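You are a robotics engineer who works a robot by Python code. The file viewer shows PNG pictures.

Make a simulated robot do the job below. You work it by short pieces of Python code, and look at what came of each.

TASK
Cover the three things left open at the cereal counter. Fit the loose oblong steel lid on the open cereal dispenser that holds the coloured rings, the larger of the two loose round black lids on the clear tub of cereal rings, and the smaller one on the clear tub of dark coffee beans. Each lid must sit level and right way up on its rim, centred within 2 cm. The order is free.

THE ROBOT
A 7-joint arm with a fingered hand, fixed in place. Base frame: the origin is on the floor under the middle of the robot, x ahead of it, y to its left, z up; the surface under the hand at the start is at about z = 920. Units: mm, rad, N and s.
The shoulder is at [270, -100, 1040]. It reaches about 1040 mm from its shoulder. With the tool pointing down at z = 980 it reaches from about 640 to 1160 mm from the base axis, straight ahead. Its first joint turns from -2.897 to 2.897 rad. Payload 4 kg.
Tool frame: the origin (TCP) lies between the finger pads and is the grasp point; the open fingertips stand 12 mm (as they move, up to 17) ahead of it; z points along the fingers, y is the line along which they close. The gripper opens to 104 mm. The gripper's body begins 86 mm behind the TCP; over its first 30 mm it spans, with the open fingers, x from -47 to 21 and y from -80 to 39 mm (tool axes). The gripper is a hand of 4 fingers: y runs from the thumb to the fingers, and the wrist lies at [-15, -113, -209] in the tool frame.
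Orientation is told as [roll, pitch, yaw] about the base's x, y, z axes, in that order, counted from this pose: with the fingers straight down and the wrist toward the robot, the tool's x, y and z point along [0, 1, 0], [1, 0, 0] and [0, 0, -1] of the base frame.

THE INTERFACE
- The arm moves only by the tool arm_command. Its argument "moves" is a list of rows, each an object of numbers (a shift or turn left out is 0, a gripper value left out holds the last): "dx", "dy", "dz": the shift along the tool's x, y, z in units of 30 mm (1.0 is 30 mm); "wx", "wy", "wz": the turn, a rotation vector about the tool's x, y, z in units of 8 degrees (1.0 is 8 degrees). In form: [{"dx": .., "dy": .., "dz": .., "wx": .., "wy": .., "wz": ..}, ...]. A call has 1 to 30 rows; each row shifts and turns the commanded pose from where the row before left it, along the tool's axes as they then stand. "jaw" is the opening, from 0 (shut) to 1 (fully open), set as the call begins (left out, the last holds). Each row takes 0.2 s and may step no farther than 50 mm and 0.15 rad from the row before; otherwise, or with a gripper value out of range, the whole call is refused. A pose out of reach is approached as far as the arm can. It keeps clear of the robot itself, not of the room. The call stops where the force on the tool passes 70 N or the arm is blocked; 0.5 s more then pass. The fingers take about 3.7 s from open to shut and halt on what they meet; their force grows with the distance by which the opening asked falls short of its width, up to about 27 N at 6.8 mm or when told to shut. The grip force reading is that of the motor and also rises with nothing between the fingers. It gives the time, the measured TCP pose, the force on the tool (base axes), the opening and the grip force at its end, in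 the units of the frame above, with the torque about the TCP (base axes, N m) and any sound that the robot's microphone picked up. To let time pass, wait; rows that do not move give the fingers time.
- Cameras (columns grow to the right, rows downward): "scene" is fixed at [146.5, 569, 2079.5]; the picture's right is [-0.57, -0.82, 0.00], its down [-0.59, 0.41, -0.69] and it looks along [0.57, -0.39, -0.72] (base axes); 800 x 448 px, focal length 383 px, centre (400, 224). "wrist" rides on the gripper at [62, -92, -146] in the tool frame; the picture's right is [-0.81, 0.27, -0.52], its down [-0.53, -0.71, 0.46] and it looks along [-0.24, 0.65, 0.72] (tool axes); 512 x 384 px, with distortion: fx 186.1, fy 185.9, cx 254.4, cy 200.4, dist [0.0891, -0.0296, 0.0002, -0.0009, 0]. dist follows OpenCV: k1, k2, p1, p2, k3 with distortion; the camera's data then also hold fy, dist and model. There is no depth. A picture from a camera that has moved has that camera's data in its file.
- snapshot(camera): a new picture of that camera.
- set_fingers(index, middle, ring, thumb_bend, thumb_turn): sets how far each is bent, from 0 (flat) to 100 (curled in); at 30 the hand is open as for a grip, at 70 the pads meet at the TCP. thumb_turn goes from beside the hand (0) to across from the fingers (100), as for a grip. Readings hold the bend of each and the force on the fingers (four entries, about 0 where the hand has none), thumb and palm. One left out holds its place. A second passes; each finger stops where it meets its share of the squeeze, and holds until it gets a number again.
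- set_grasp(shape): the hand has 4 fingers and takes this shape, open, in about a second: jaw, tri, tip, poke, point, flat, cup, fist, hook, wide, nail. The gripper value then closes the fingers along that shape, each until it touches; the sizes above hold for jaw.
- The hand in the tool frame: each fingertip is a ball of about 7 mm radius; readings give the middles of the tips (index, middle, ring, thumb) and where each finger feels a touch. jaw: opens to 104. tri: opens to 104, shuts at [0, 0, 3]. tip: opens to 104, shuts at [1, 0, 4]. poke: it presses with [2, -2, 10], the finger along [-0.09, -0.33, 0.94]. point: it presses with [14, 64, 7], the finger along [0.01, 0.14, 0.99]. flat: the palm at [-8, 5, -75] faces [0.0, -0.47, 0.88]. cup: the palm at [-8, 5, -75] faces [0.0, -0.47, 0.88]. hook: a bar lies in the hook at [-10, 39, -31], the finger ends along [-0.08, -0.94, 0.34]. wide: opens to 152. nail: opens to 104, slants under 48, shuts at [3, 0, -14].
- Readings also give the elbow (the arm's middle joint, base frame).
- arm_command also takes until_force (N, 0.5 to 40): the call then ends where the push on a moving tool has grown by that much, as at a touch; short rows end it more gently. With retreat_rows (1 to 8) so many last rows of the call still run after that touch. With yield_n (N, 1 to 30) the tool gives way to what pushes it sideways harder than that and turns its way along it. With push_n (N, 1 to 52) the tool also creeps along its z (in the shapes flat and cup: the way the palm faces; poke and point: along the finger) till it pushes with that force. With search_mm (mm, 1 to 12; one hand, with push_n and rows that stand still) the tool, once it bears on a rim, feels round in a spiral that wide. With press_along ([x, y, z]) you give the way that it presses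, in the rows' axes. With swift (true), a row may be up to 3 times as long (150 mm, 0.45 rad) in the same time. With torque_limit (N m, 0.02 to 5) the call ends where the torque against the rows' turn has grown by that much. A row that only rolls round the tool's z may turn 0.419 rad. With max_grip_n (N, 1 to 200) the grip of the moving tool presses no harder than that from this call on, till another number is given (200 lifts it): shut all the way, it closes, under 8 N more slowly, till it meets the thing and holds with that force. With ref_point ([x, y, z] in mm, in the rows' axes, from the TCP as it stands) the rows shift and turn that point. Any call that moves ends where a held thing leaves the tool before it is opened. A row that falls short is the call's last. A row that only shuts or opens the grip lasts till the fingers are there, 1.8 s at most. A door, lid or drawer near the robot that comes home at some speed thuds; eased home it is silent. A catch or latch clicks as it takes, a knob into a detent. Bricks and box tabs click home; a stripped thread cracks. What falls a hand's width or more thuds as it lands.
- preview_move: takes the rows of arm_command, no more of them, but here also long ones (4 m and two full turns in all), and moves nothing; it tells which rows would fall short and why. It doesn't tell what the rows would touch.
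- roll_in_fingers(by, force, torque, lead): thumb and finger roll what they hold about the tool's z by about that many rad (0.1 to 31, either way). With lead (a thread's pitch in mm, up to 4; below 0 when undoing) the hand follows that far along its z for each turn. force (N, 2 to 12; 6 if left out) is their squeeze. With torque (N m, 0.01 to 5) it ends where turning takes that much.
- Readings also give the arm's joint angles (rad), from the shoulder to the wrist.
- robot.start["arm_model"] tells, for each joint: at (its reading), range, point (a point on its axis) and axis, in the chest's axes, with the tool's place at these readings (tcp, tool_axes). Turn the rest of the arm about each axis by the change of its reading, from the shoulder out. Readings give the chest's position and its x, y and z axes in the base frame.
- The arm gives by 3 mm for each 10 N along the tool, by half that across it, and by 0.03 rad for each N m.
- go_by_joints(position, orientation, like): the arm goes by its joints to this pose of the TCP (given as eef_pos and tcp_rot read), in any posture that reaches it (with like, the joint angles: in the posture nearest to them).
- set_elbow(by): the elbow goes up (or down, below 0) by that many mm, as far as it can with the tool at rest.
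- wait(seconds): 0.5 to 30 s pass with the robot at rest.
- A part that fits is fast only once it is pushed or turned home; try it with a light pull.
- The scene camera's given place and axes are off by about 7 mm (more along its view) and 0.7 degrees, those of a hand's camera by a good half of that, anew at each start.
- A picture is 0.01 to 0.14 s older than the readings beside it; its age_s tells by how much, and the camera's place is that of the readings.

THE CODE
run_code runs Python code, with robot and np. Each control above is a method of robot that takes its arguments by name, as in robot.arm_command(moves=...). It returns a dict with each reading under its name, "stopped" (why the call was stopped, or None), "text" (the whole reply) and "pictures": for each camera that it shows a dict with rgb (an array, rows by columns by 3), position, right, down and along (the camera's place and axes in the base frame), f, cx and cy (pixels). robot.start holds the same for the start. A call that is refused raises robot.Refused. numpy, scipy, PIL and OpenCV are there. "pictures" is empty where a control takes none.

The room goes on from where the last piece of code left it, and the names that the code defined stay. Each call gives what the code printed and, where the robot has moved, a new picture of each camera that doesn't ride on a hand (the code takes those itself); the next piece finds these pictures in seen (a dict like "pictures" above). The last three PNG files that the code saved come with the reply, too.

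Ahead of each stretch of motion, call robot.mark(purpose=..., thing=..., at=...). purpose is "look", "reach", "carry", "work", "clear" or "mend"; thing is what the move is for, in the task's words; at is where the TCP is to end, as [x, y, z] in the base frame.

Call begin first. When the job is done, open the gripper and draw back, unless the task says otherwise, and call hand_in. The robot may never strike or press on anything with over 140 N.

Request:
begin()

```text
The code runs in /workdir/runs/start0.
t: 0.0
eef_pos: [696.3, -165.2, 1274.8]
tcp_rot: [0.002, 0.002, 0.0]
contact_force: [0.1, -0.1, -0.1]
wrist_torque: [-0.01, 0.0, 0.0]
finger_gap: 103.6
finger_force: 0.0
shape: jaw
bend: [30.0, 30.0, 30.0, 30.0, 97.0]
finger forces: [0.0, 0.5, 0.0, 0.0, 0.0, 0.1]
fingertips: [[6.5, 58.3, 3.2], [-11.8, 58.7, 3.4], [-27.5, 59.5, -0.1], [-0.2, -58.7, 1.4]]
touch: [-, [-11.7, 73.2, -13.5], -, -]
joint angles: [0.04, -0.232, -0.162, 1.841, 0.113, 0.899, -0.251]
elbow: [210.7, -106.5, 1465.1]
chest position: [272.4, -1.0, 1039.6]
chest axes: [[1.0, 0.0, -0.0014], [0.0, 1.0, 0.0009], [0.0014, -0.0009, 1.0]]
at 0 s; pictures: scene
```

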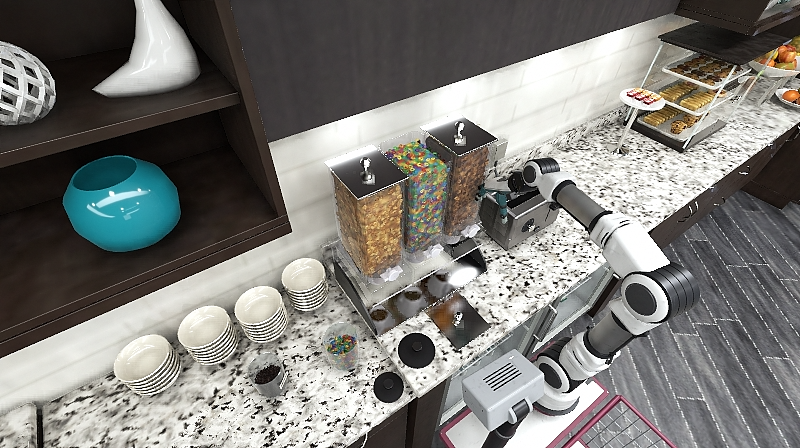

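```python
import numpy as np, cv2
from PIL import Image
s=robot.start
for k,v in s.items():
    if k!='pictures': print(k,v)
for k,p in s['pictures'].items():
    print(k,{a:b for a,b in p.items() if a!='rgb'})
sc=robot.snapshot(camera='scene')
print(sc.keys())
wr=robot.snapshot(camera='wrist')
p=sc['pictures']['scene']; w=wr['pictures']['wrist']
print({a:b for a,b in w.items() if a!='rgb'})
Image.fromarray(p['rgb'][90:430,220:580]).resize((1440,1360),Image.BICUBIC).save('a.png')
Image.fromarray(w['rgb']).resize((1280,960),Image.BICUBIC).save('b.png')
```

```text
stopped None
text t: 0.0
eef_pos: [696.3, -165.2, 1274.8]
tcp_rot: [0.002, 0.002, 0.0]
contact_force: [0.1, -0.1, -0.1]
wrist_torque: [-0.01, 0.0, 0.0]
finger_gap: 103.6
finger_force: 0.0
shape: jaw
bend: [30.0, 30.0, 30.0, 30.0, 97.0]
finger forces: [0.0, 0.5, 0.0, 0.0, 0.0, 0.1]
fingertips: [[6.5, 58.3, 3.2], [-11.8, 58.7, 3.4], [-27.5, 59.5, -0.1], [-0.2, -58.7, 1.4]]
touch: [-, [-11.7, 73.2, -13.5], -, -]
joint angles: [0.04, -0.232, -0.162, 1.841, 0.113, 0.899, -0.251]
elbow: [210.7, -106.5, 1465.1]
chest position: [272.4, -1.0, 1039.6]
chest axes: [[1.0, 0.0, -0.0014], [0.0, 1.0, 0.0009], [0.0014, -0.0009, 1.0]]
t 0.0
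eef_pos [696.3, -165.2, 1274.8]
tcp_rot [0.002, 0.002, 0.0]
contact_force [0.1, -0.1, -0.1]
wrist_torque [-0.01, 0.0, 0.0]
finger_gap 103.6
finger_force 0.0
shape jaw
bend [30.0, 30.0, 30.0, 30.0, 97.0]
finger forces [0.0, 0.5, 0.0, 0.0, 0.0, 0.1]
fingertips [[6.5, 58.3, 3.2], [-11.8, 58.7, 3.4], [-27.5, 59.5, -0.1], [-0.2, -58.7, 1.4]]
touch [None, [-11.7, 73.2, -13.5], None, None]
joint angles [0.04, -0.232, -0.162, 1.841, 0.113, 0.899, -0.251]
elbow [210.7, -106.5, 1465.1]
chest position [272.4, -1.0, 1039.6]
chest axes [[1.0, 0.0, -0.0014], [0.0, 1.0, 0.0009], [0.0014, -0.0009, 1.0]]
arm_model {'at': [0.03997, -0.23161, -0.16232, 1.8408, 0.1138, 0.89832, -0.25203], 'range': [[-2.86234, 2.86234], [-1.46608, 2.05949], [-2.56563, 2.56563], [0.03491, 2.56563], [-2.86234, 2.86234], [-2.00713, 2.00713], [-3.00197, 3.00197]], 'point': [[-1.2, -99.2, -142.9], [-1.5, -99.1, 1.1], [-30.8, -97.8, 124.9], [-61.1, -102.8, 422.8], [58.1, -128.0, 458.0], [308.7, -177.9, 447.8], [350.9, -178.0, 392.0]], 'axis': [[0.0014, -0.0009, -1.0], [0.0399, 0.9992, -0.0008], [-0.2307, 0.01, 0.973], [0.1965, 0.9798, 0.0365], [0.98, -0.1951, -0.0398], [0.1989, 0.9685, 0.1496], [0.6031, -0.0007, -0.7976]], 'slides': [False, False, False, False, False, False, False], 'tcp': [422.5, -163.1, 238.8], 'tool_axes': [[0.0, 1.0, -0.0008], [1.0, 0.0, 0.0017], [0.0017, -0.0008, -1.0]]}
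scene {'position': array([ 146.5,  569. , 2079.5]), 'right': array([-0.5685, -0.8227,  0.    ]), 'down': array([-0.5925,  0.4094, -0.6938]), 'along': array([ 0.5708, -0.3944, -0.7201]), 'f': 382.8, 'cx': 400.0, 'cy': 224.0, 'age_s': 0.09}
wrist {'position': array([ 604.6, -102.9, 1420.8]), 'right': array([ 0.2744, -0.8104,  0.5177]), 'down': array([-0.7127, -0.5328, -0.4563]), 'along': array([ 0.6456, -0.2437, -0.7237]), 'f': 186.1, 'cx': 254.4, 'cy': 200.4, 'fy': 185.9, 'dist': array([ 0.0891, -0.0296,  0.0002, -0.0009,  0.    ]), 'model': 'radial', 'age_s': 0.089}
dict_keys(['stopped', 'text', 'taken', 'pictures'])
{'position': array([ 604.6, -102.9, 1420.8]), 'right': array([ 0.2744, -0.8104,  0.5177]), 'down': array([-0.7127, -0.5328, -0.4563]), 'along': array([ 0.6456, -0.2437, -0.7237]), 'f': 186.1, 'cx': 254.4, 'cy': 200.4, 'fy': 185.9, 'dist': array([ 0.0891, -0.0296,  0.0002, -0.0009,  0.    ]), 'model': 'radial', 'age_s': 0.089}
at 0 s; pictures: a.png, b.png
```

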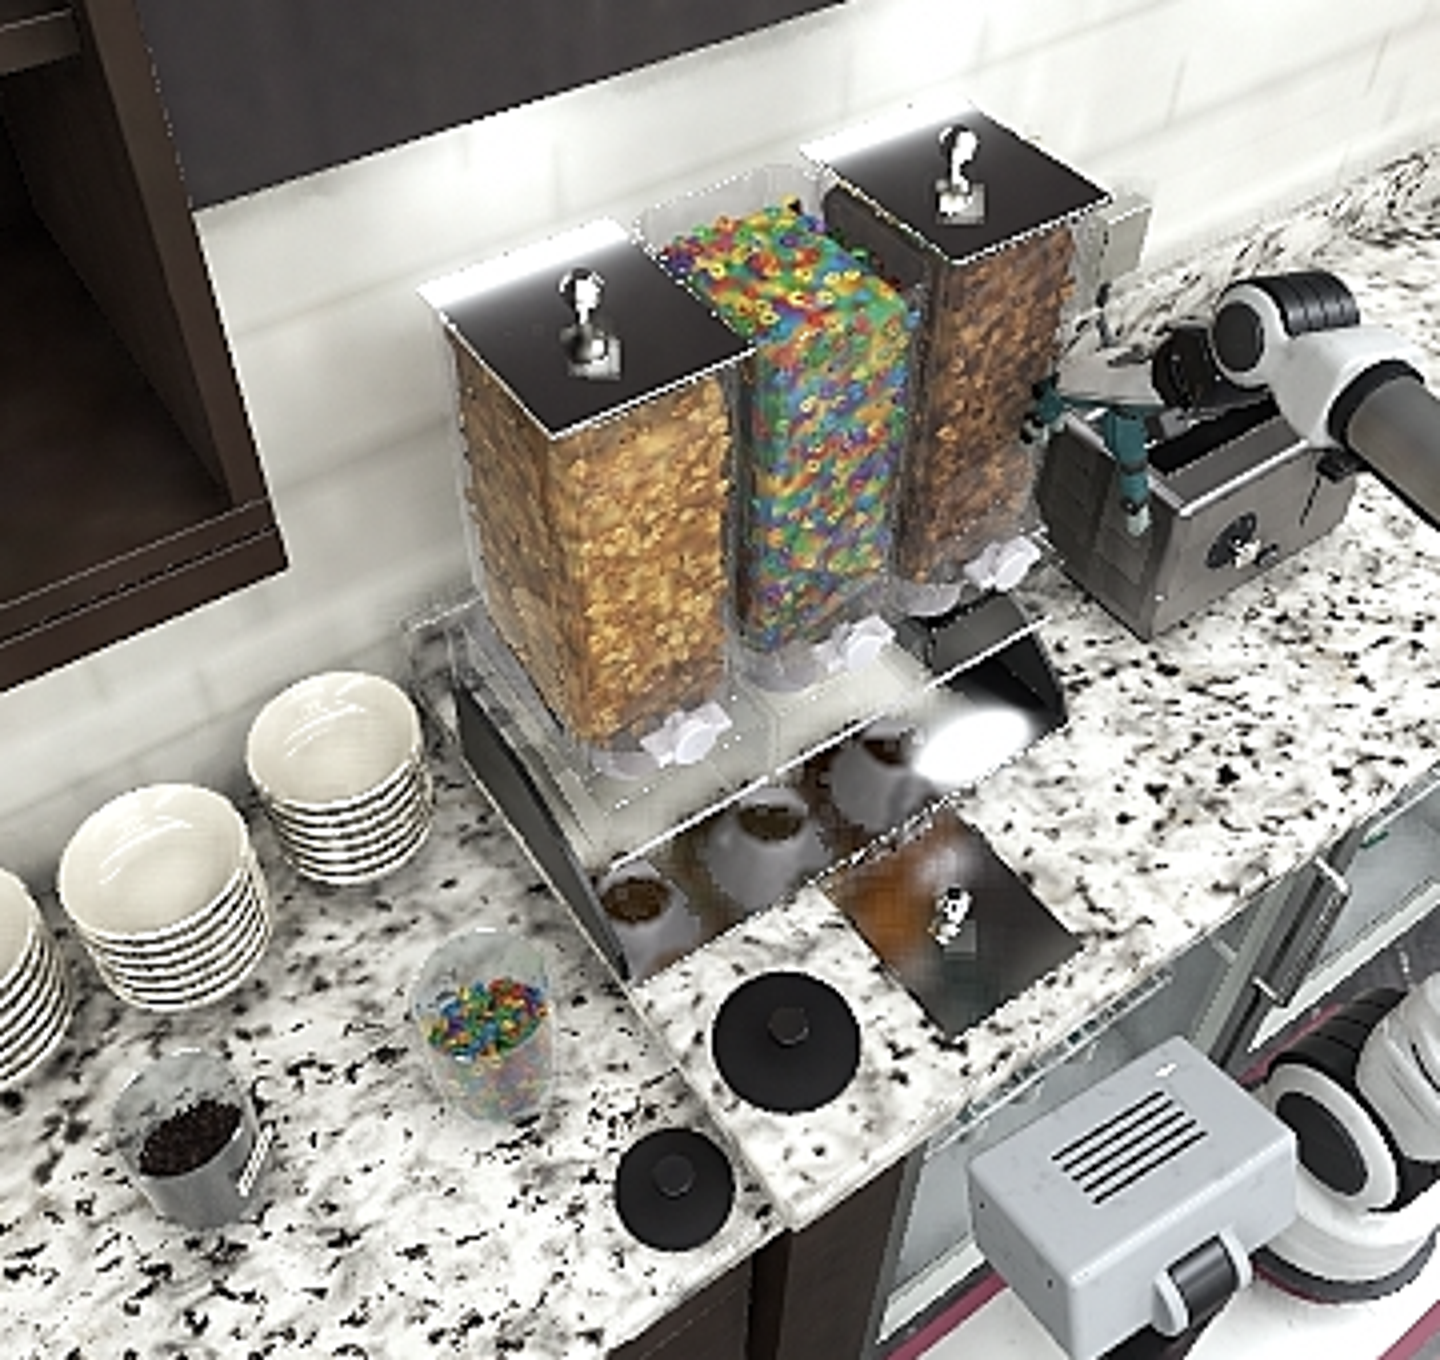

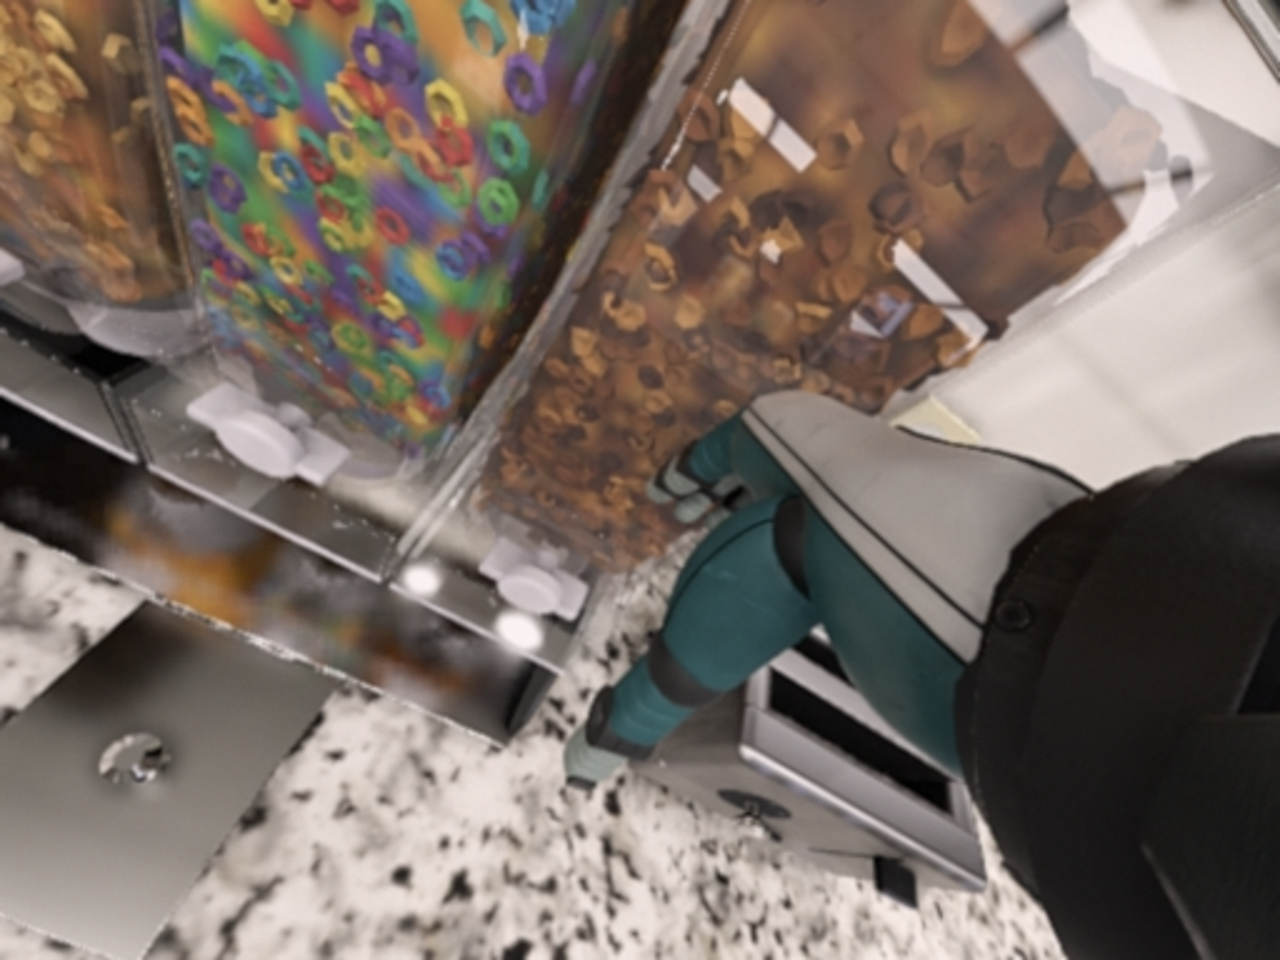

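```python
from scipy.spatial.transform import Rotation as Rot
from scipy.optimize import least_squares
np.set_printoptions(precision=2,suppress=True,linewidth=150)
def ray(c,u,v):
    if 'dist' in c:
        K=np.array([[c['f'],0,c['cx']],[0,c.get('fy',c['f']),c['cy']],[0,0,1.]])
        x,y=cv2.undistortPointsIter(np.array([[[u,v]]],float),K,np.array(c['dist'],float),None,None,(3,100,1e-9))[0,0]
    else:
        x,y=(u-c['cx'])/c['f'],(v-c['cy'])/c['f']
    d=np.array(c['along'])+x*np.array(c['right'])+y*np.array(c['down'])
    return np.array(c['position'],float),d/np.linalg.norm(d)
def onz(c,u,v,z):
    o,d=ray(c,u,v); return o+d*(z-o[2])/d[2]
def proj(c,P):
    P=np.atleast_2d(P).astype(float)-c['position']
    M=np.array([c['right'],c['down'],c['along']]).T
    q=np.linalg.solve(M,P.T).T
    x,y=q[:,0]/q[:,2],q[:,1]/q[:,2]
    if 'dist' in c:
        k1,k2,p1,p2,k3=c['dist']; r=x*x+y*y; g=1+k1*r+k2*r*r+k3*r**3
        x,y=x*g+2*p1*x*y+p2*(r+2*x*x), y*g+p1*(r+2*y*y)+2*p2*x*y
    return np.stack([c['cx']+c['f']*x,c['cy']+c.get('fy',c['f'])*y],1)
def tri(obs):
    A=np.zeros((3,3));b=np.zeros(3);rs=[ray(*o) for o in obs]
    for o,d in rs:
        M=np.eye(3)-np.outer(d,d);A+=M;b+=M@o
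    P=np.linalg.solve(A,b)
    return P,[round(float(np.linalg.norm(np.cross(P-o,d))),1) for o,d in rs]
def crop(c,x0,y0,x1,y1,k,name,pts=None,lines=None,gamma=1):
    im=c['rgb'][y0:y1,x0:x1]
    if gamma!=1: im=(255*(im/255.)**gamma).astype(np.uint8)
    im=cv2.resize(np.ascontiguousarray(im),None,fx=k,fy=k,interpolation=cv2.INTER_CUBIC)
    f=lambda q:(int(round((q[0]-x0+.5)*k-.5)),int(round((q[1]-y0+.5)*k-.5)))
    if pts is not None:
        for q in proj(c,pts): cv2.circle(im,f(q),3,(255,0,0),-1)
    for L in (lines or []):
        Q=proj(c,L)
        for a,b in zip(Q[:-1],Q[1:]): cv2.line(im,f(a),f(b),(255,0,255),1,cv2.LINE_AA)
    Image.fromarray(im).save(name)
def un(x,y,x0,y0,k): return (x+.5)/k-.5+x0,(y+.5)/k-.5+y0
S0=p;W0=w
A=lambda x,y:un(x,y,220,90,4)
B=lambda x,y:un(x,y,0,0,2.5)
print('steel corners')
for q in [(822,885),(952,808),(1080,945),(953,1037)]: print(onz(S0,*A(*q),925))
for q in [(147,600),(337,683),(140,960)]: print(onz(W0,*B(*q),925))
print(tri([(S0,*A(822,885)),(W0,*B(147,600))]))
print(tri([(S0,*A(952,808)),(W0,*B(337,683))]))
print(tri([(S0,*A(1080,945)),(W0,*B(138,962))]))
print('knob',tri([(S0,*A(954,903)),(W0,*B(135,760))]))
print('big',onz(S0,*A(787,1042),925),onz(S0,*A(788,1022),950))
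print('small',onz(S0,*A(674,1190),925),onz(S0,*A(674,1173),950))
for z in (1400,1450,1480,1500):
    print(z)
    for q in [(418,290),(615,220),(755,347),(553,437),(800,150),(965,98),(1112,197),(955,263)]: print('  ',onz(S0,*A(*q),z))
crop(S0,310,105,510,215,7,'a.png')
crop(S0,360,280,500,410,9,'b.png')
crop(S0,235,310,375,410,9,'c.png')
```

```text
steel corners
[671.45 101.33 925.  ]
[667.88 -41.94 925.  ]
[503.81 -41.04 925.  ]
[502.17  99.08 925.  ]
[691.31  66.31 925.  ]
[689.65 -79.12 925.  ]
[518.72 -80.78 925.  ]
(array([697.1 ,  81.93, 875.41]), [3.0, 3.0])
(array([699.57, -76.65, 858.34]), [1.7, 1.7])
(array([514.39, -73.43, 873.45]), [7.4, 7.4])
knob (array([605.01,   3.46, 892.62]), [1.3, 1.3])
big [573.97 210.36 925.  ] [577.6  207.67 950.  ]
small [528.34 348.03 925.  ] [530.3  346.07 950.  ]
1400
   [1017.46  236.48 1400.  ]
   [1011.09   71.3  1400.  ]
   [ 824.17   72.24 1400.  ]
   [ 823.67  235.84 1400.  ]
   [1009.54 -105.09 1400.  ]
   [ 994.91 -269.34 1400.  ]
   [ 816.1  -265.94 1400.  ]
   [ 819.84 -107.68 1400.  ]
1450
   [ 953.37  260.95 1450.  ]
   [ 947.47  107.92 1450.  ]
   [ 774.31  108.8  1450.  ]
   [ 773.84  260.36 1450.  ]
   [ 946.03  -55.49 1450.  ]
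   [ 932.48 -207.65 1450.  ]
   [ 766.83 -204.5  1450.  ]
   [ 770.3   -57.89 1450.  ]
1480
   [ 914.92  275.63 1480.  ]
   [ 909.3   129.89 1480.  ]
   [ 744.39  130.73 1480.  ]
   [ 743.94  275.07 1480.  ]
   [ 907.93  -25.73 1480.  ]
   [ 895.02 -170.64 1480.  ]
   [ 737.27 -167.64 1480.  ]
   [ 740.57  -28.01 1480.  ]
1500
   [ 889.28  285.42 1500.  ]
   [ 883.85  144.54 1500.  ]
   [ 724.44  145.35 1500.  ]
   [ 724.01  284.87 1500.  ]
   [ 882.53   -5.89 1500.  ]
   [ 870.05 -145.97 1500.  ]
   [ 717.56 -143.07 1500.  ]
   [ 720.75   -8.1  1500.  ]
at 0 s; pictures: a.png, b.png, c.png
```

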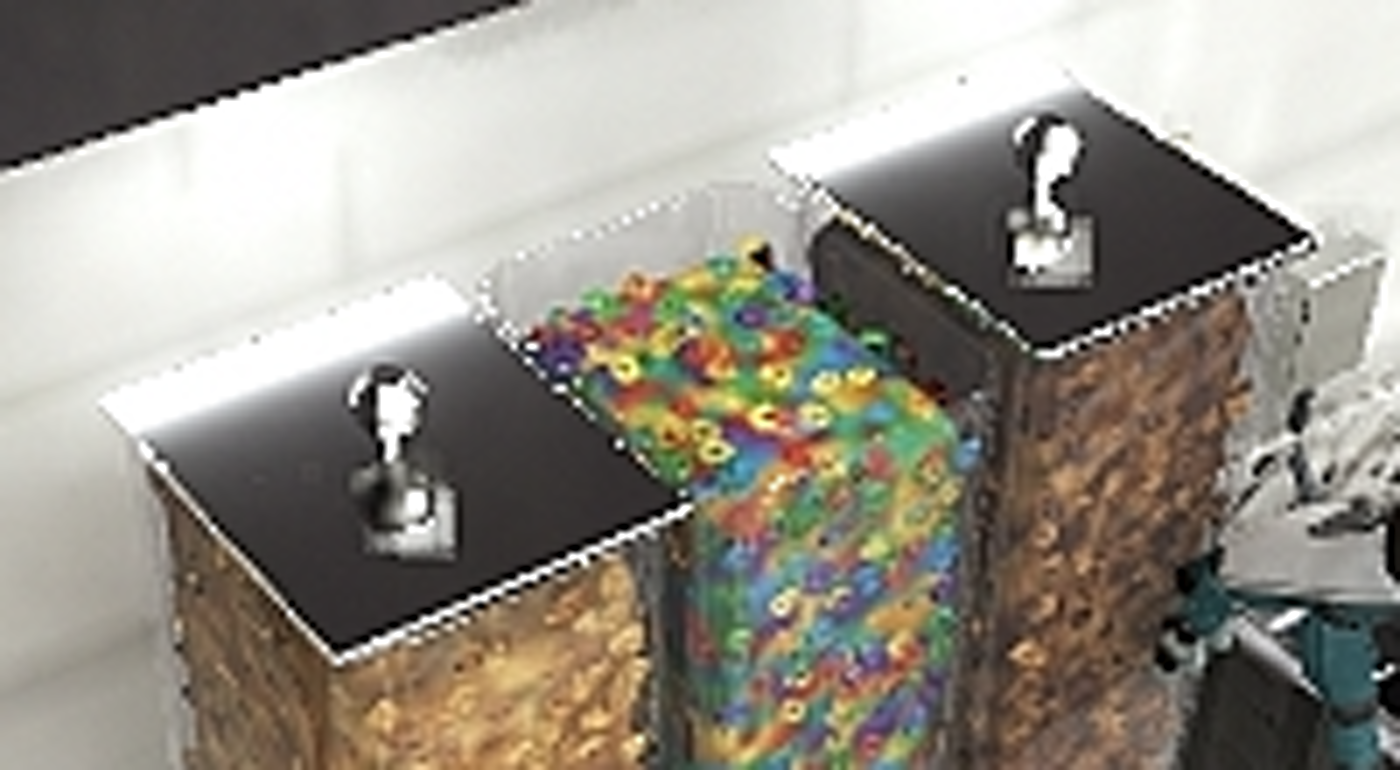

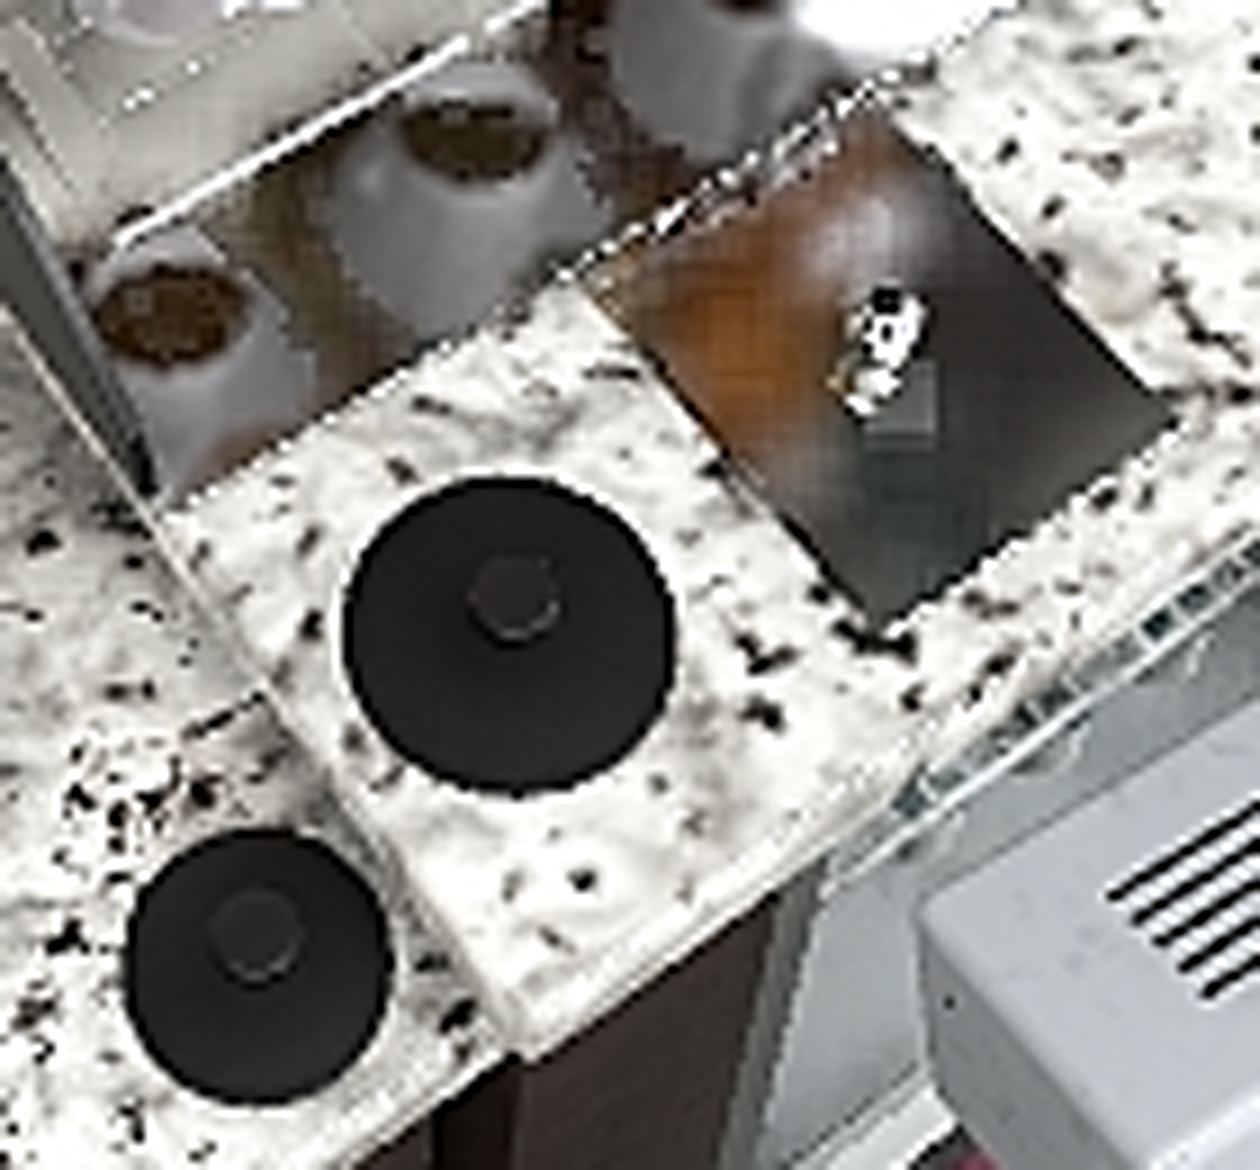

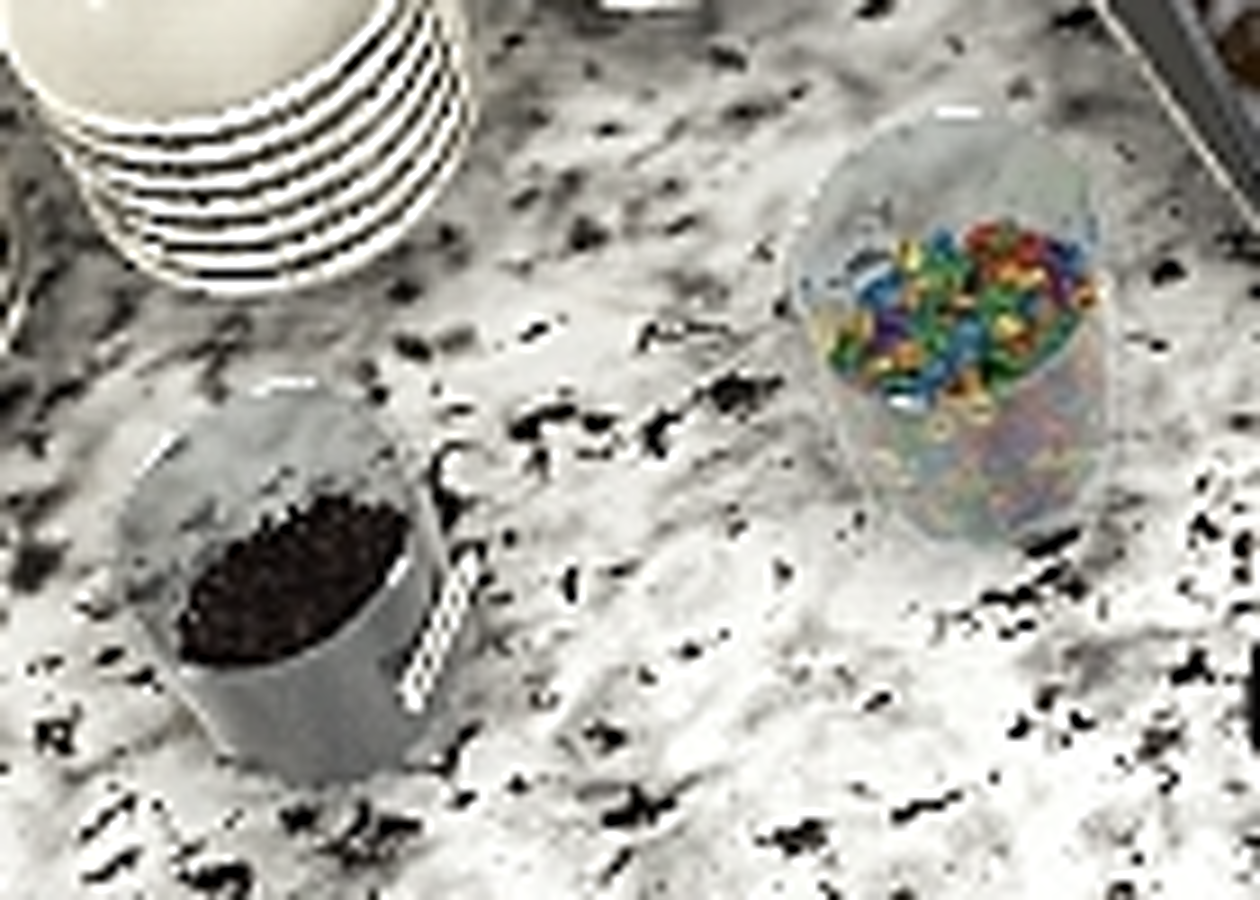

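```python
R0=np.array([[0,1,0],[1,0,0],[0,0,-1.]]).T
def Rof(rpy): return Rot.from_euler('xyz',rpy).as_matrix()@R0
def rpyof(R): return Rot.from_matrix(R@R0.T).as_euler('xyz')
st=robot.start
tips=np.array(st['eef_pos'])+(Rof(st['tcp_rot'])@np.array(st['fingertips']).T).T
am=st['arm_model']; Cax=np.array(st['chest axes']).T; Cp=np.array(st['chest position'])
J=Cp+(Cax@np.array(am['point']).T).T
print(tips,J)
crop(S0,460,140,600,250,9,'a.png',pts=np.vstack([tips,J]),gamma=.7)
crop(W0,180,140,380,340,6,'b.png',pts=tips,gamma=.7)
crop(S0,0,0,800,448,2,'c.png',gamma=.55,pts=J)
for q in [(268,142),(431,90),(675,12)]:
    o,d=ray(S0,*q)
    print([o+d*(x-o[0])/d[0] for x in (750,850,950,1050,1100)])
```

```text
[[ 754.59 -158.69 1271.5 ]
 [ 754.99 -176.99 1271.26]
 [ 755.8  -192.7  1274.73]
 [ 637.6  -165.4  1273.52]] [[ 271.   -100.07  896.61]
 [ 270.9  -100.1  1040.61]
 [ 241.77  -98.91 1164.46]
 [ 211.89 -104.18 1462.39]
 [ 331.14 -129.41 1497.4 ]
 [ 581.73 -179.3  1486.81]
 [ 623.85 -179.35 1430.95]]
[array([ 750.  ,  435.03, 1693.61]), array([ 850.  ,  412.83, 1629.67]), array([ 950.  ,  390.63, 1565.73]), array([1050.  ,  368.43, 1501.79]), array([1100.  ,  357.33, 1469.82])]
[array([ 750.  ,   70.87, 1686.13]), array([ 850.  ,  -11.67, 1620.95]), array([ 950.  ,  -94.21, 1555.77]), array([1050.  , -176.75, 1490.59]), array([1100.  , -218.02, 1458.  ])]
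[array([ 750.  , -922.31, 1666.29]), array([  850.  , -1169.42,  1597.82]), array([  950.  , -1416.54,  1529.35]), array([ 1050.  , -1663.65,  1460.88]), array([ 1100.  , -1787.2 ,  1426.64])]
at 0 s; pictures: a.png, b.png, c.png
```

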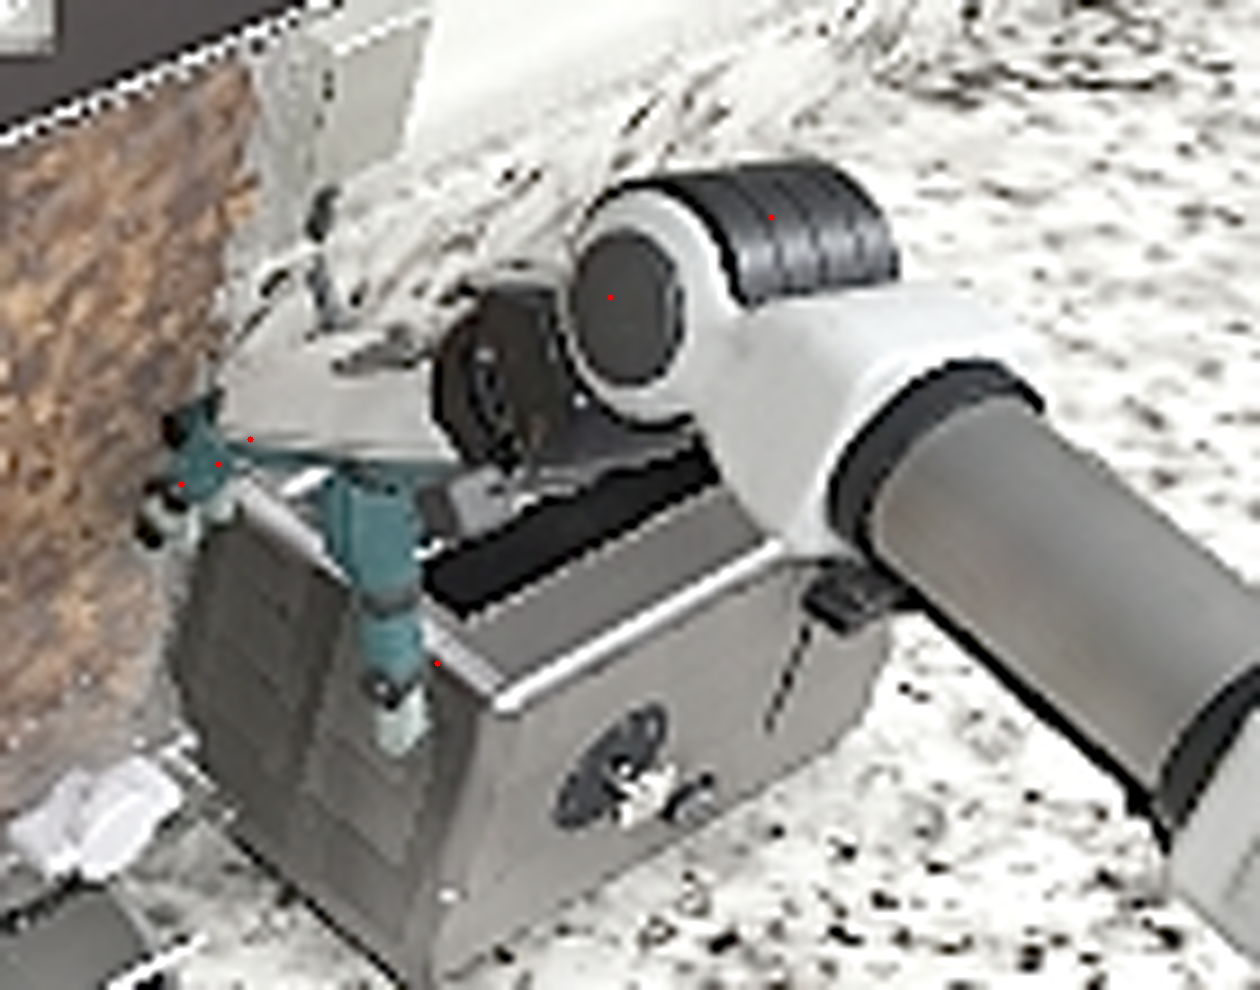

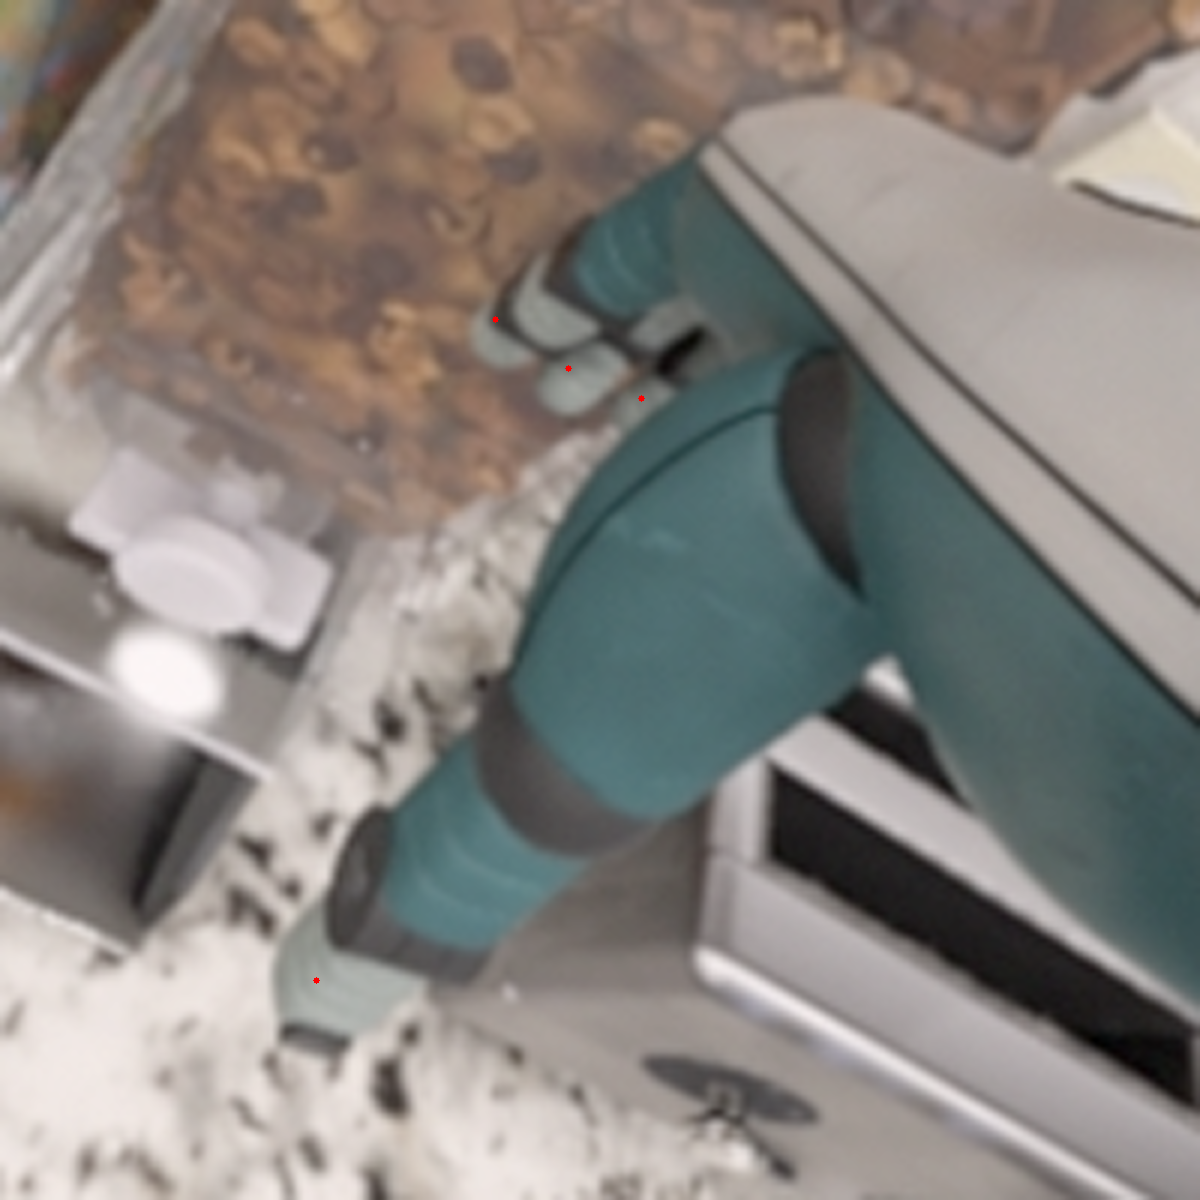

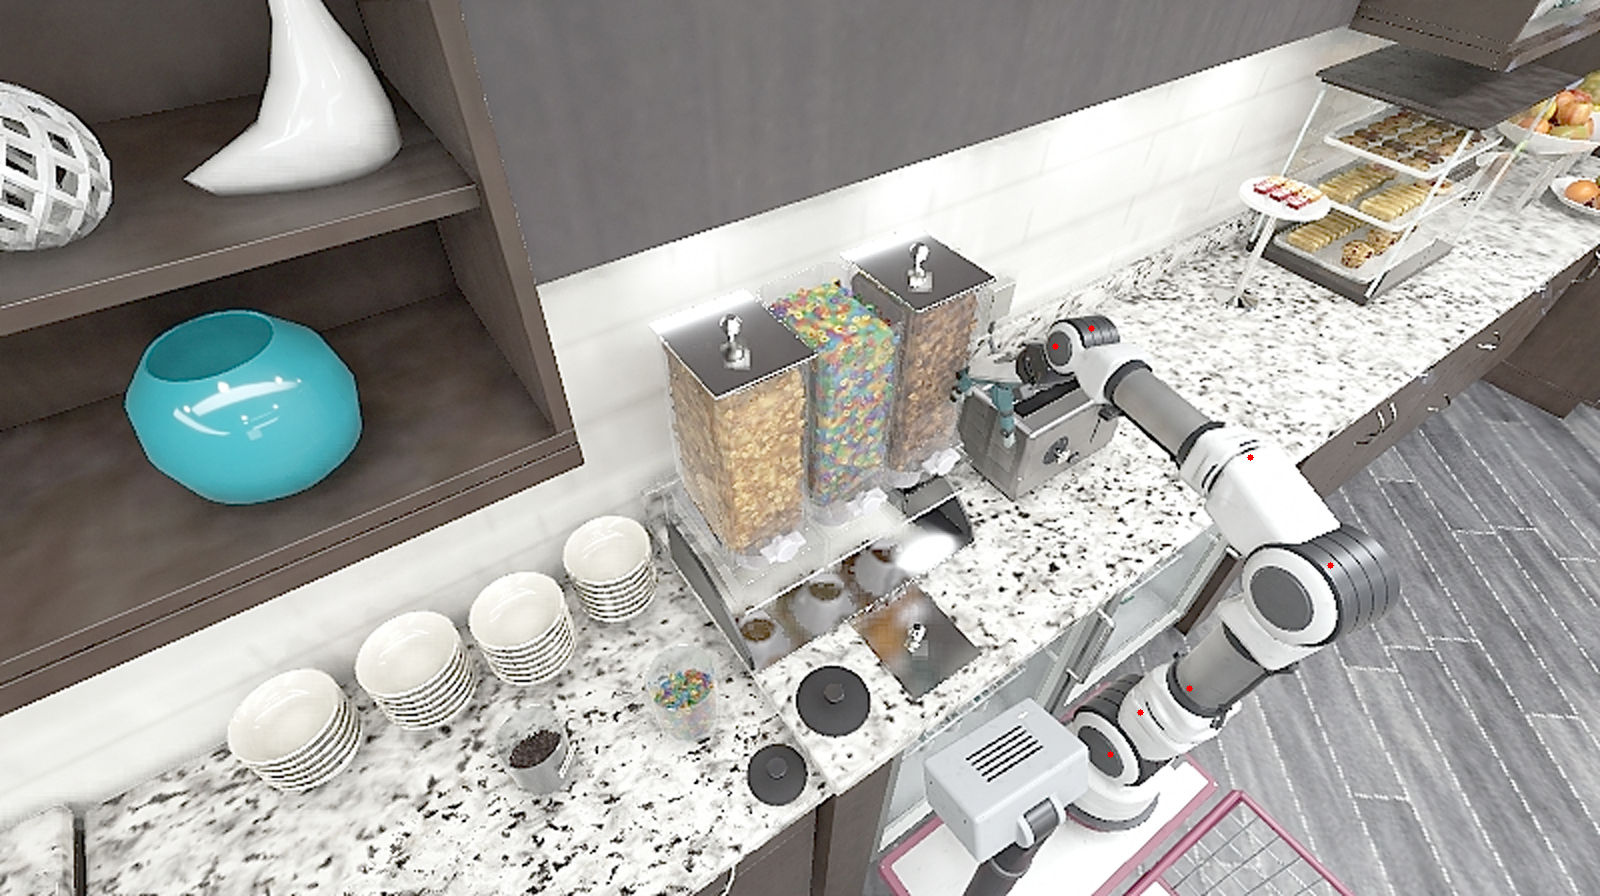

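```python
def avg(cam,n=4):
    ps=[robot.snapshot(camera=cam)['pictures'][cam] for i in range(n)]
    c=dict(ps[-1]); c['rgb']=np.mean([q['rgb'] for q in ps],0).round().astype(np.uint8); return c
S0=avg('scene'); W0=avg('wrist')
def ortho(c,z,x0,x1,y0,y1,r=1.):
    xs=np.arange(x1,x0,-r); ys=np.arange(y1,y0,-r)
    X,Y=np.meshgrid(xs,ys,indexing='ij')
    P=np.stack([X.ravel(),Y.ravel(),np.full(X.size,z)],1)
    q=proj(c,P); d=P-c['position']; cs=d@c['along']/np.linalg.norm(d,axis=1)
    q[cs<0.5]=-10
    q=q.reshape(*X.shape,2).astype(np.float32)
    return cv2.remap(c['rgb'],q[...,0],q[...,1],cv2.INTER_CUBIC)
a=ortho(S0,920,400,800,-350,200,.7); b=ortho(W0,920,400,800,-350,200,.7)
Image.fromarray(np.hstack([a,b])).save('a.png')
print(robot.snapshot(camera='scene')['text'])
```

```text
taken
at 0 s; pictures: a.png
```

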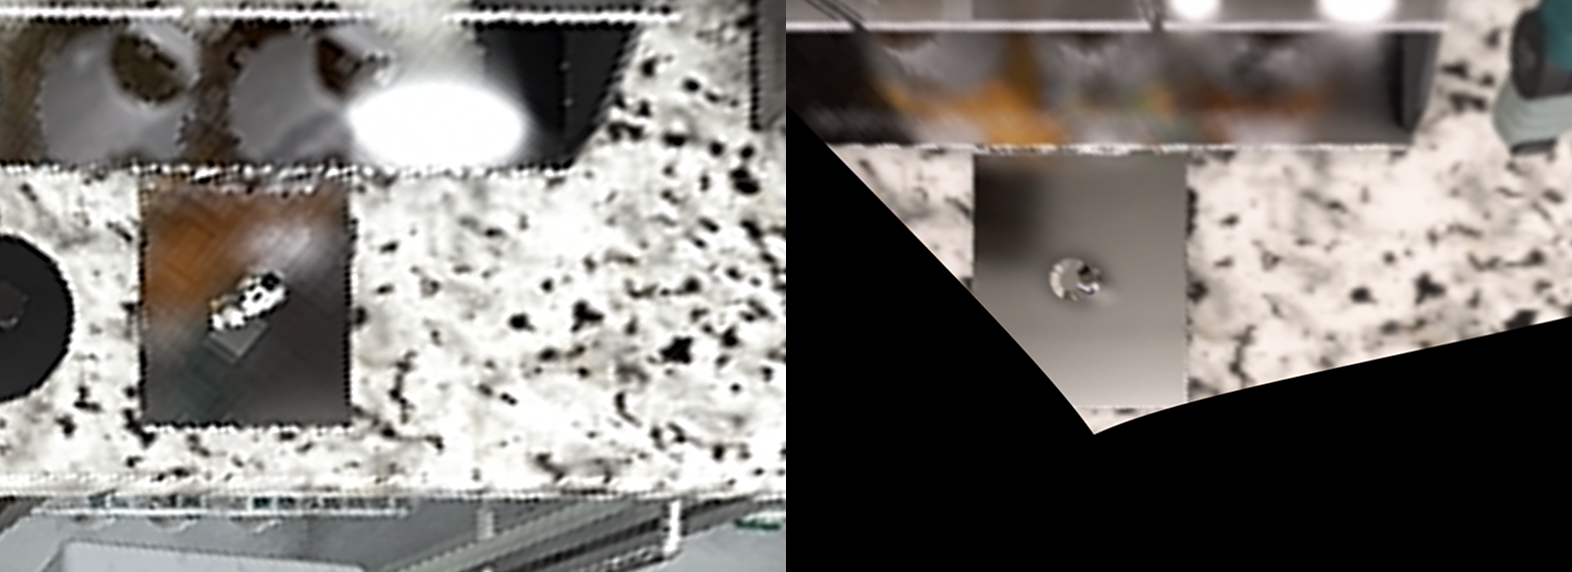

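```python
def corr(c,d):
    M=np.array([c['right'],c['down'],c['along']]).T
    u,_,vt=np.linalg.svd(M);M=u@vt
    M2=M@Rot.from_rotvec(d[:3]).as_matrix()
    o=dict(c);o['position']=c['position']+M@d[3:6];o['right'],o['down'],o['along']=M2.T;return o
def match(c1,c2,z,cents,h=22,sr=50,thr=.6):
    out=[]
    for x,y in cents:
        a=cv2.cvtColor(ortho(c1,z,x-h,x+h,y-h,y+h),cv2.COLOR_RGB2GRAY)
        if (a==0).mean()>.03: continue
        b=cv2.cvtColor(ortho(c2,z,x-h-sr,x+h+sr,y-h-sr,y+h+sr),cv2.COLOR_RGB2GRAY)
        a=cv2.GaussianBlur(a.astype(np.float32),(0,0),1.5);b=cv2.GaussianBlur(b.astype(np.float32),(0,0),1.5)
        m=cv2.matchTemplate(b,a,cv2.TM_CCOEFF_NORMED);i,j=np.unravel_index(m.argmax(),m.shape)
        if m.max()<thr or min(i,j)==0 or max(i,j)==2*sr: continue
        di=.5*(m[i-1,j]-m[i+1,j])/(m[i-1,j]-2*m[i,j]+m[i+1,j]);dj=.5*(m[i,j-1]-m[i,j+1])/(m[i,j-1]-2*m[i,j]+m[i,j+1])
        dx,dy=-(i+di-sr),-(j+dj-sr)
        out.append((proj(c1,[x,y,z])[0],proj(c2,[x+dx,y+dy,z])[0],np.array([x,y,dx,dy,m.max()])))
    return out
M0=match(W0,S0,920,[(x,y) for x in range(560,680,25) for y in range(-320,-100,30)]+[(665,100),(700,-280),(700,-310)])
for m in M0: print(m[2])
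tipS=[(0,un(168,522,460,140,9)),(3,un(398,730,460,140,9))]
tipW=[(0,un(502,338,180,140,6)),(1,un(568,387,180,140,6)),(3,un(322,1003,180,140,6))]
C=lambda x,y:un(x,y,310,105,7)
def res(p):
    S=corr(S0,p[:6]);W=corr(W0,p[6:12]);z=p[12]
    r=[p[:3]/.012,p[3:6]/[7,7,12],p[6:9]/.006,p[9:12]/4,[(z-920)/4]]
    for a,b,_ in M0: r.append((proj(S,onz(W,*a,z))[0]-b)/.4)
    for i,q in tipS: r.append((proj(S,tips[i])[0]-q)/1)
    for i,q in tipW: r.append((proj(W,tips[i])[0]-q)/1.5)
    # long horizontal edge of the panel: along y
    n=np.cross(ray(S,268,142)[1],ray(S,675,12)[1]);r.append([n[1]/np.linalg.norm(n)/.006])
    return np.concatenate(r)
p0=np.zeros(13);p0[12]=920
f=least_squares(res,p0,loss='soft_l1',x_scale=[.01]*3+[5]*3+[.01]*3+[5]*4);cal=f.x
print(np.degrees(cal[:3]),cal[3:6],np.degrees(cal[6:9]),cal[9:],f.fun)
S=corr(S0,cal[:6]);W=corr(W0,cal[6:12])
print(tri([(S,*A(822,885)),(W,*B(147,600))]))
print(tri([(S,*A(952,808)),(W,*B(337,683))]))
print(tri([(S,*A(1080,945)),(W,*B(138,962))]))
print('knob',tri([(S,*un(885,325,360,280,9)),(W,*B(135,760))]))
for z in (1440,1455,1470):
    print(z)
    for q in [(98,405),(440,275),(697,497),(337,657),(768,158),(1052,62),(1318,238),(1043,354)]: print('  ',onz(S,*C(*q),z))
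for q in [(822,885),(952,808),(1080,945),(953,1037)]: print(onz(S,*A(*q),925))
```

```text
[ 560.   -140.    -18.79   38.11    0.98]
[ 560.   -110.    -18.54   37.55    0.96]
[ 585.   -260.    -18.99   39.63    0.98]
[ 585.   -230.    -18.86   39.34    0.98]
[ 585.   -200.    -18.88   38.81    0.99]
[ 585.   -170.    -18.7    38.36    0.97]
[ 585.   -140.    -18.99   38.07    0.98]
[ 585.   -110.    -18.09   37.49    0.97]
[ 610.   -320.    -19.43   40.76    0.97]
[ 610.   -290.    -19.39   40.19    0.97]
[ 610.   -260.    -18.96   39.7     0.98]
[ 610.   -230.    -18.9    39.35    0.98]
[ 610.   -200.    -18.77   38.93    0.98]
[ 610.   -170.    -19.     38.59    0.97]
[ 610.   -140.    -18.74   38.14    0.97]
[ 610.   -110.    -18.54   38.26    0.97]
[ 635.   -320.    -19.75   41.12    0.95]
[ 635.   -290.    -19.51   40.1     0.96]
[ 635.   -260.    -19.32   39.87    0.97]
[ 635.   -230.    -18.87   39.23    0.97]
[ 635.   -200.    -18.83   39.15    0.97]
[ 635.   -170.    -18.84   38.79    0.97]
[ 635.   -140.    -18.85   38.17    0.97]
[ 635.   -110.    -18.58   38.16    0.95]
[ 660.   -320.    -20.09   40.97    0.94]
[ 660.   -290.    -19.86   40.14    0.95]
[ 660.   -260.    -19.48   40.13    0.97]
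[ 660.   -230.    -18.88   39.45    0.92]
[ 660.   -200.    -18.95   38.99    0.97]
[ 660.   -170.    -18.94   38.83    0.98]
[ 660.   -140.    -19.1    38.13    0.96]
[ 660.   -110.    -18.61   38.21    0.94]
[665.   100.   -17.55  36.97   0.94]
[ 700.   -280.    -14.39   27.39    0.71]
[ 700.   -310.     33.73  -20.39    0.62]
[ 0.85  0.41 -0.48] [ 2.23 -3.26  9.56] [ 0.03 -0.15 -0.04] [ -0.38  -3.51  -1.7  915.61] [ 1.24  0.6  -0.69  0.32 -0.47  0.8   0.08 -0.44 -0.12 -0.1  -0.88 -0.42 -1.1  -0.02 -0.21 -0.13 -0.04  0.25 -0.01  0.28 -0.05  0.1  -0.08  0.04
 -0.02 -0.19 -0.25  0.    0.25  0.29 -0.06  0.17 -0.08  0.26  0.06  0.23  0.    0.17 -0.   -0.03 -0.19 -0.08 -0.09  0.13 -0.21  0.29 -0.21  0.05
 -0.02  0.14 -0.08  0.15  0.12  0.22 -0.03  0.11 -0.11 -0.16 -0.11  0.01 -0.15  0.04 -0.22 -0.12 -0.09  0.17 -0.14  0.22  0.13  0.04  0.03  0.04
 -0.11 -0.34 -0.15 -0.02 -0.13 -0.36 -0.23 -3.59  6.08 -3.35 39.05 -1.38  2.93  1.59  0.15 -0.24 -0.06  0.49 -0.16  0.15 -0.17  0.28]
(array([691.15,  71.07, 922.15]), [1.6, 1.6])
(array([690.08, -75.97, 919.57]), [1.7, 1.7])
(array([519.27, -75.5 , 922.2 ]), [2.4, 2.4])
knob (array([604.45,  -2.61, 938.95]), [0.0, 0.0])
1440
   [ 983.66  237.76 1440.  ]
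   [ 986.67   77.1  1440.  ]
   [ 803.97   74.73 1440.  ]
   [ 800.59  235.1  1440.  ]
   [ 984.73  -93.41 1440.  ]
   [ 979.09 -255.37 1440.  ]
   [ 801.42 -252.48 1440.  ]
   [ 801.93  -97.16 1440.  ]
1455
   [ 964.03  245.42 1455.  ]
   [ 966.96   88.56 1455.  ]
   [ 788.59   86.25 1455.  ]
   [ 785.28  242.82 1455.  ]
   [ 965.07  -77.93 1455.  ]
   [ 959.56 -236.06 1455.  ]
   [ 786.09 -233.23 1455.  ]
   [ 786.59  -81.59 1455.  ]
1470
   [ 944.39  253.08 1470.  ]
   [ 947.26  100.02 1470.  ]
   [ 773.2    97.76 1470.  ]
   [ 769.97  250.55 1470.  ]
   [ 945.41  -62.44 1470.  ]
   [ 940.03 -216.75 1470.  ]
   [ 770.76 -213.99 1470.  ]
   [ 771.25  -66.01 1470.  ]
[688.17  71.92 925.  ]
[685.87 -73.56 925.  ]
[520.16 -72.26 925.  ]
[517.58  69.9  925.  ]
at 0 s; pictures: none, as the robot has not moved
```

```python
q0=np.array(am['at']);rng=np.array(am['range']);AX=(Cax@np.array(am['axis']).T).T;AX/=np.linalg.norm(AX,axis=1)[:,None]
T0=np.array(st['eef_pos']);RT0=Rof(st['tcp_rot'])
def fk(q):
    R=np.eye(3);t=np.zeros(3);pts=[]
    for i in range(7):
        pts.append(R@J[i]+t)
        Ri=Rot.from_rotvec(AX[i]*(q[i]-q0[i])).as_matrix()
        t=R@(J[i]-Ri@J[i])+t;R=R@Ri
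    return R@T0+t,R@RT0,np.array(pts)
for e in (0.035,.2,.35,.5,.7,.9,2.3,2.45,2.565):
    q=q0.copy();q[3]=e;P=fk(q)[2];print(e,np.linalg.norm(P[5]-P[1]))
wv=RT0.T@(J[5]-T0);print(wv)
def ori(yaw,tilt,side=0):
    return Rot.from_euler('z',yaw,degrees=True).as_matrix()@Rot.from_euler('y',-tilt,degrees=True).as_matrix()@Rot.from_euler('x',side,degrees=True).as_matrix()@R0
K1=np.array([604.5,-2,945]);K2=np.array([844,28,1505.])
for tilt in (10,15,20,25,30,35):
    print(tilt,[(yaw,int(np.linalg.norm(K1+ori(yaw,tilt)@wv-J[1])),int(np.linalg.norm(K2+ori(yaw,tilt)@wv-J[1]))) for yaw in (-60,-50,-45,-40,-30,0,45,60,65,70,80,90)])
crop(W0,25,275,85,335,16,'a.png')
crop(S0,352,150,382,190,24,'b.png')
crop(S0,445,115,475,150,24,'c.png')
```

```text
0.035 801.3492102046
0.2 804.0839434036353
0.35 801.8401678839651
0.5 795.1042426408687
0.7 779.2050495358623
0.9 755.551504492229
2.3 402.325369116765
2.45 349.4703139452505
2.565 307.7306737302069
[ -13.68 -115.   -211.81]
10 [(-60, 344, 852), (-50, 318, 835), (-45, 306, 828), (-40, 294, 821), (-30, 270, 808), (0, 222, 786), (45, 255, 808), (60, 288, 828), (65, 300, 836), (70, 313, 844), (80, 338, 860), (90, 363, 878)]
15 [(-60, 344, 841), (-50, 316, 822), (-45, 302, 814), (-40, 288, 806), (-30, 261, 791), (0, 203, 766), (45, 241, 790), (60, 279, 813), (65, 292, 821), (70, 306, 830), (80, 334, 849), (90, 362, 868)]
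20 [(-60, 344, 829), (-50, 314, 809), (-45, 298, 799), (-40, 283, 790), (-30, 253, 774), (0, 186, 746), (45, 228, 772), (60, 271, 797), (65, 286, 806), (70, 301, 816), (80, 332, 836), (90, 362, 858)]
25 [(-60, 346, 817), (-50, 313, 795), (-45, 296, 785), (-40, 280, 775), (-30, 247, 757), (0, 170, 725), (45, 217, 753), (60, 264, 780), (65, 281, 791), (70, 297, 801), (80, 330, 824), (90, 363, 847)]
30 [(-60, 348, 805), (-50, 313, 781), (-45, 295, 769), (-40, 277, 759), (-30, 242, 739), (0, 156, 704), (45, 208, 735), (60, 259, 764), (65, 277, 775), (70, 295, 786), (80, 330, 811), (90, 364, 835)]
35 [(-60, 351, 792), (-50, 314, 766), (-45, 295, 754), (-40, 277, 742), (-30, 239, 722), (0, 145, 684), (45, 201, 716), (60, 256, 747), (65, 275, 759), (70, 293, 771), (80, 331, 797), (90, 366, 824)]
at 0 s; pictures: a.png, b.png, c.png
```

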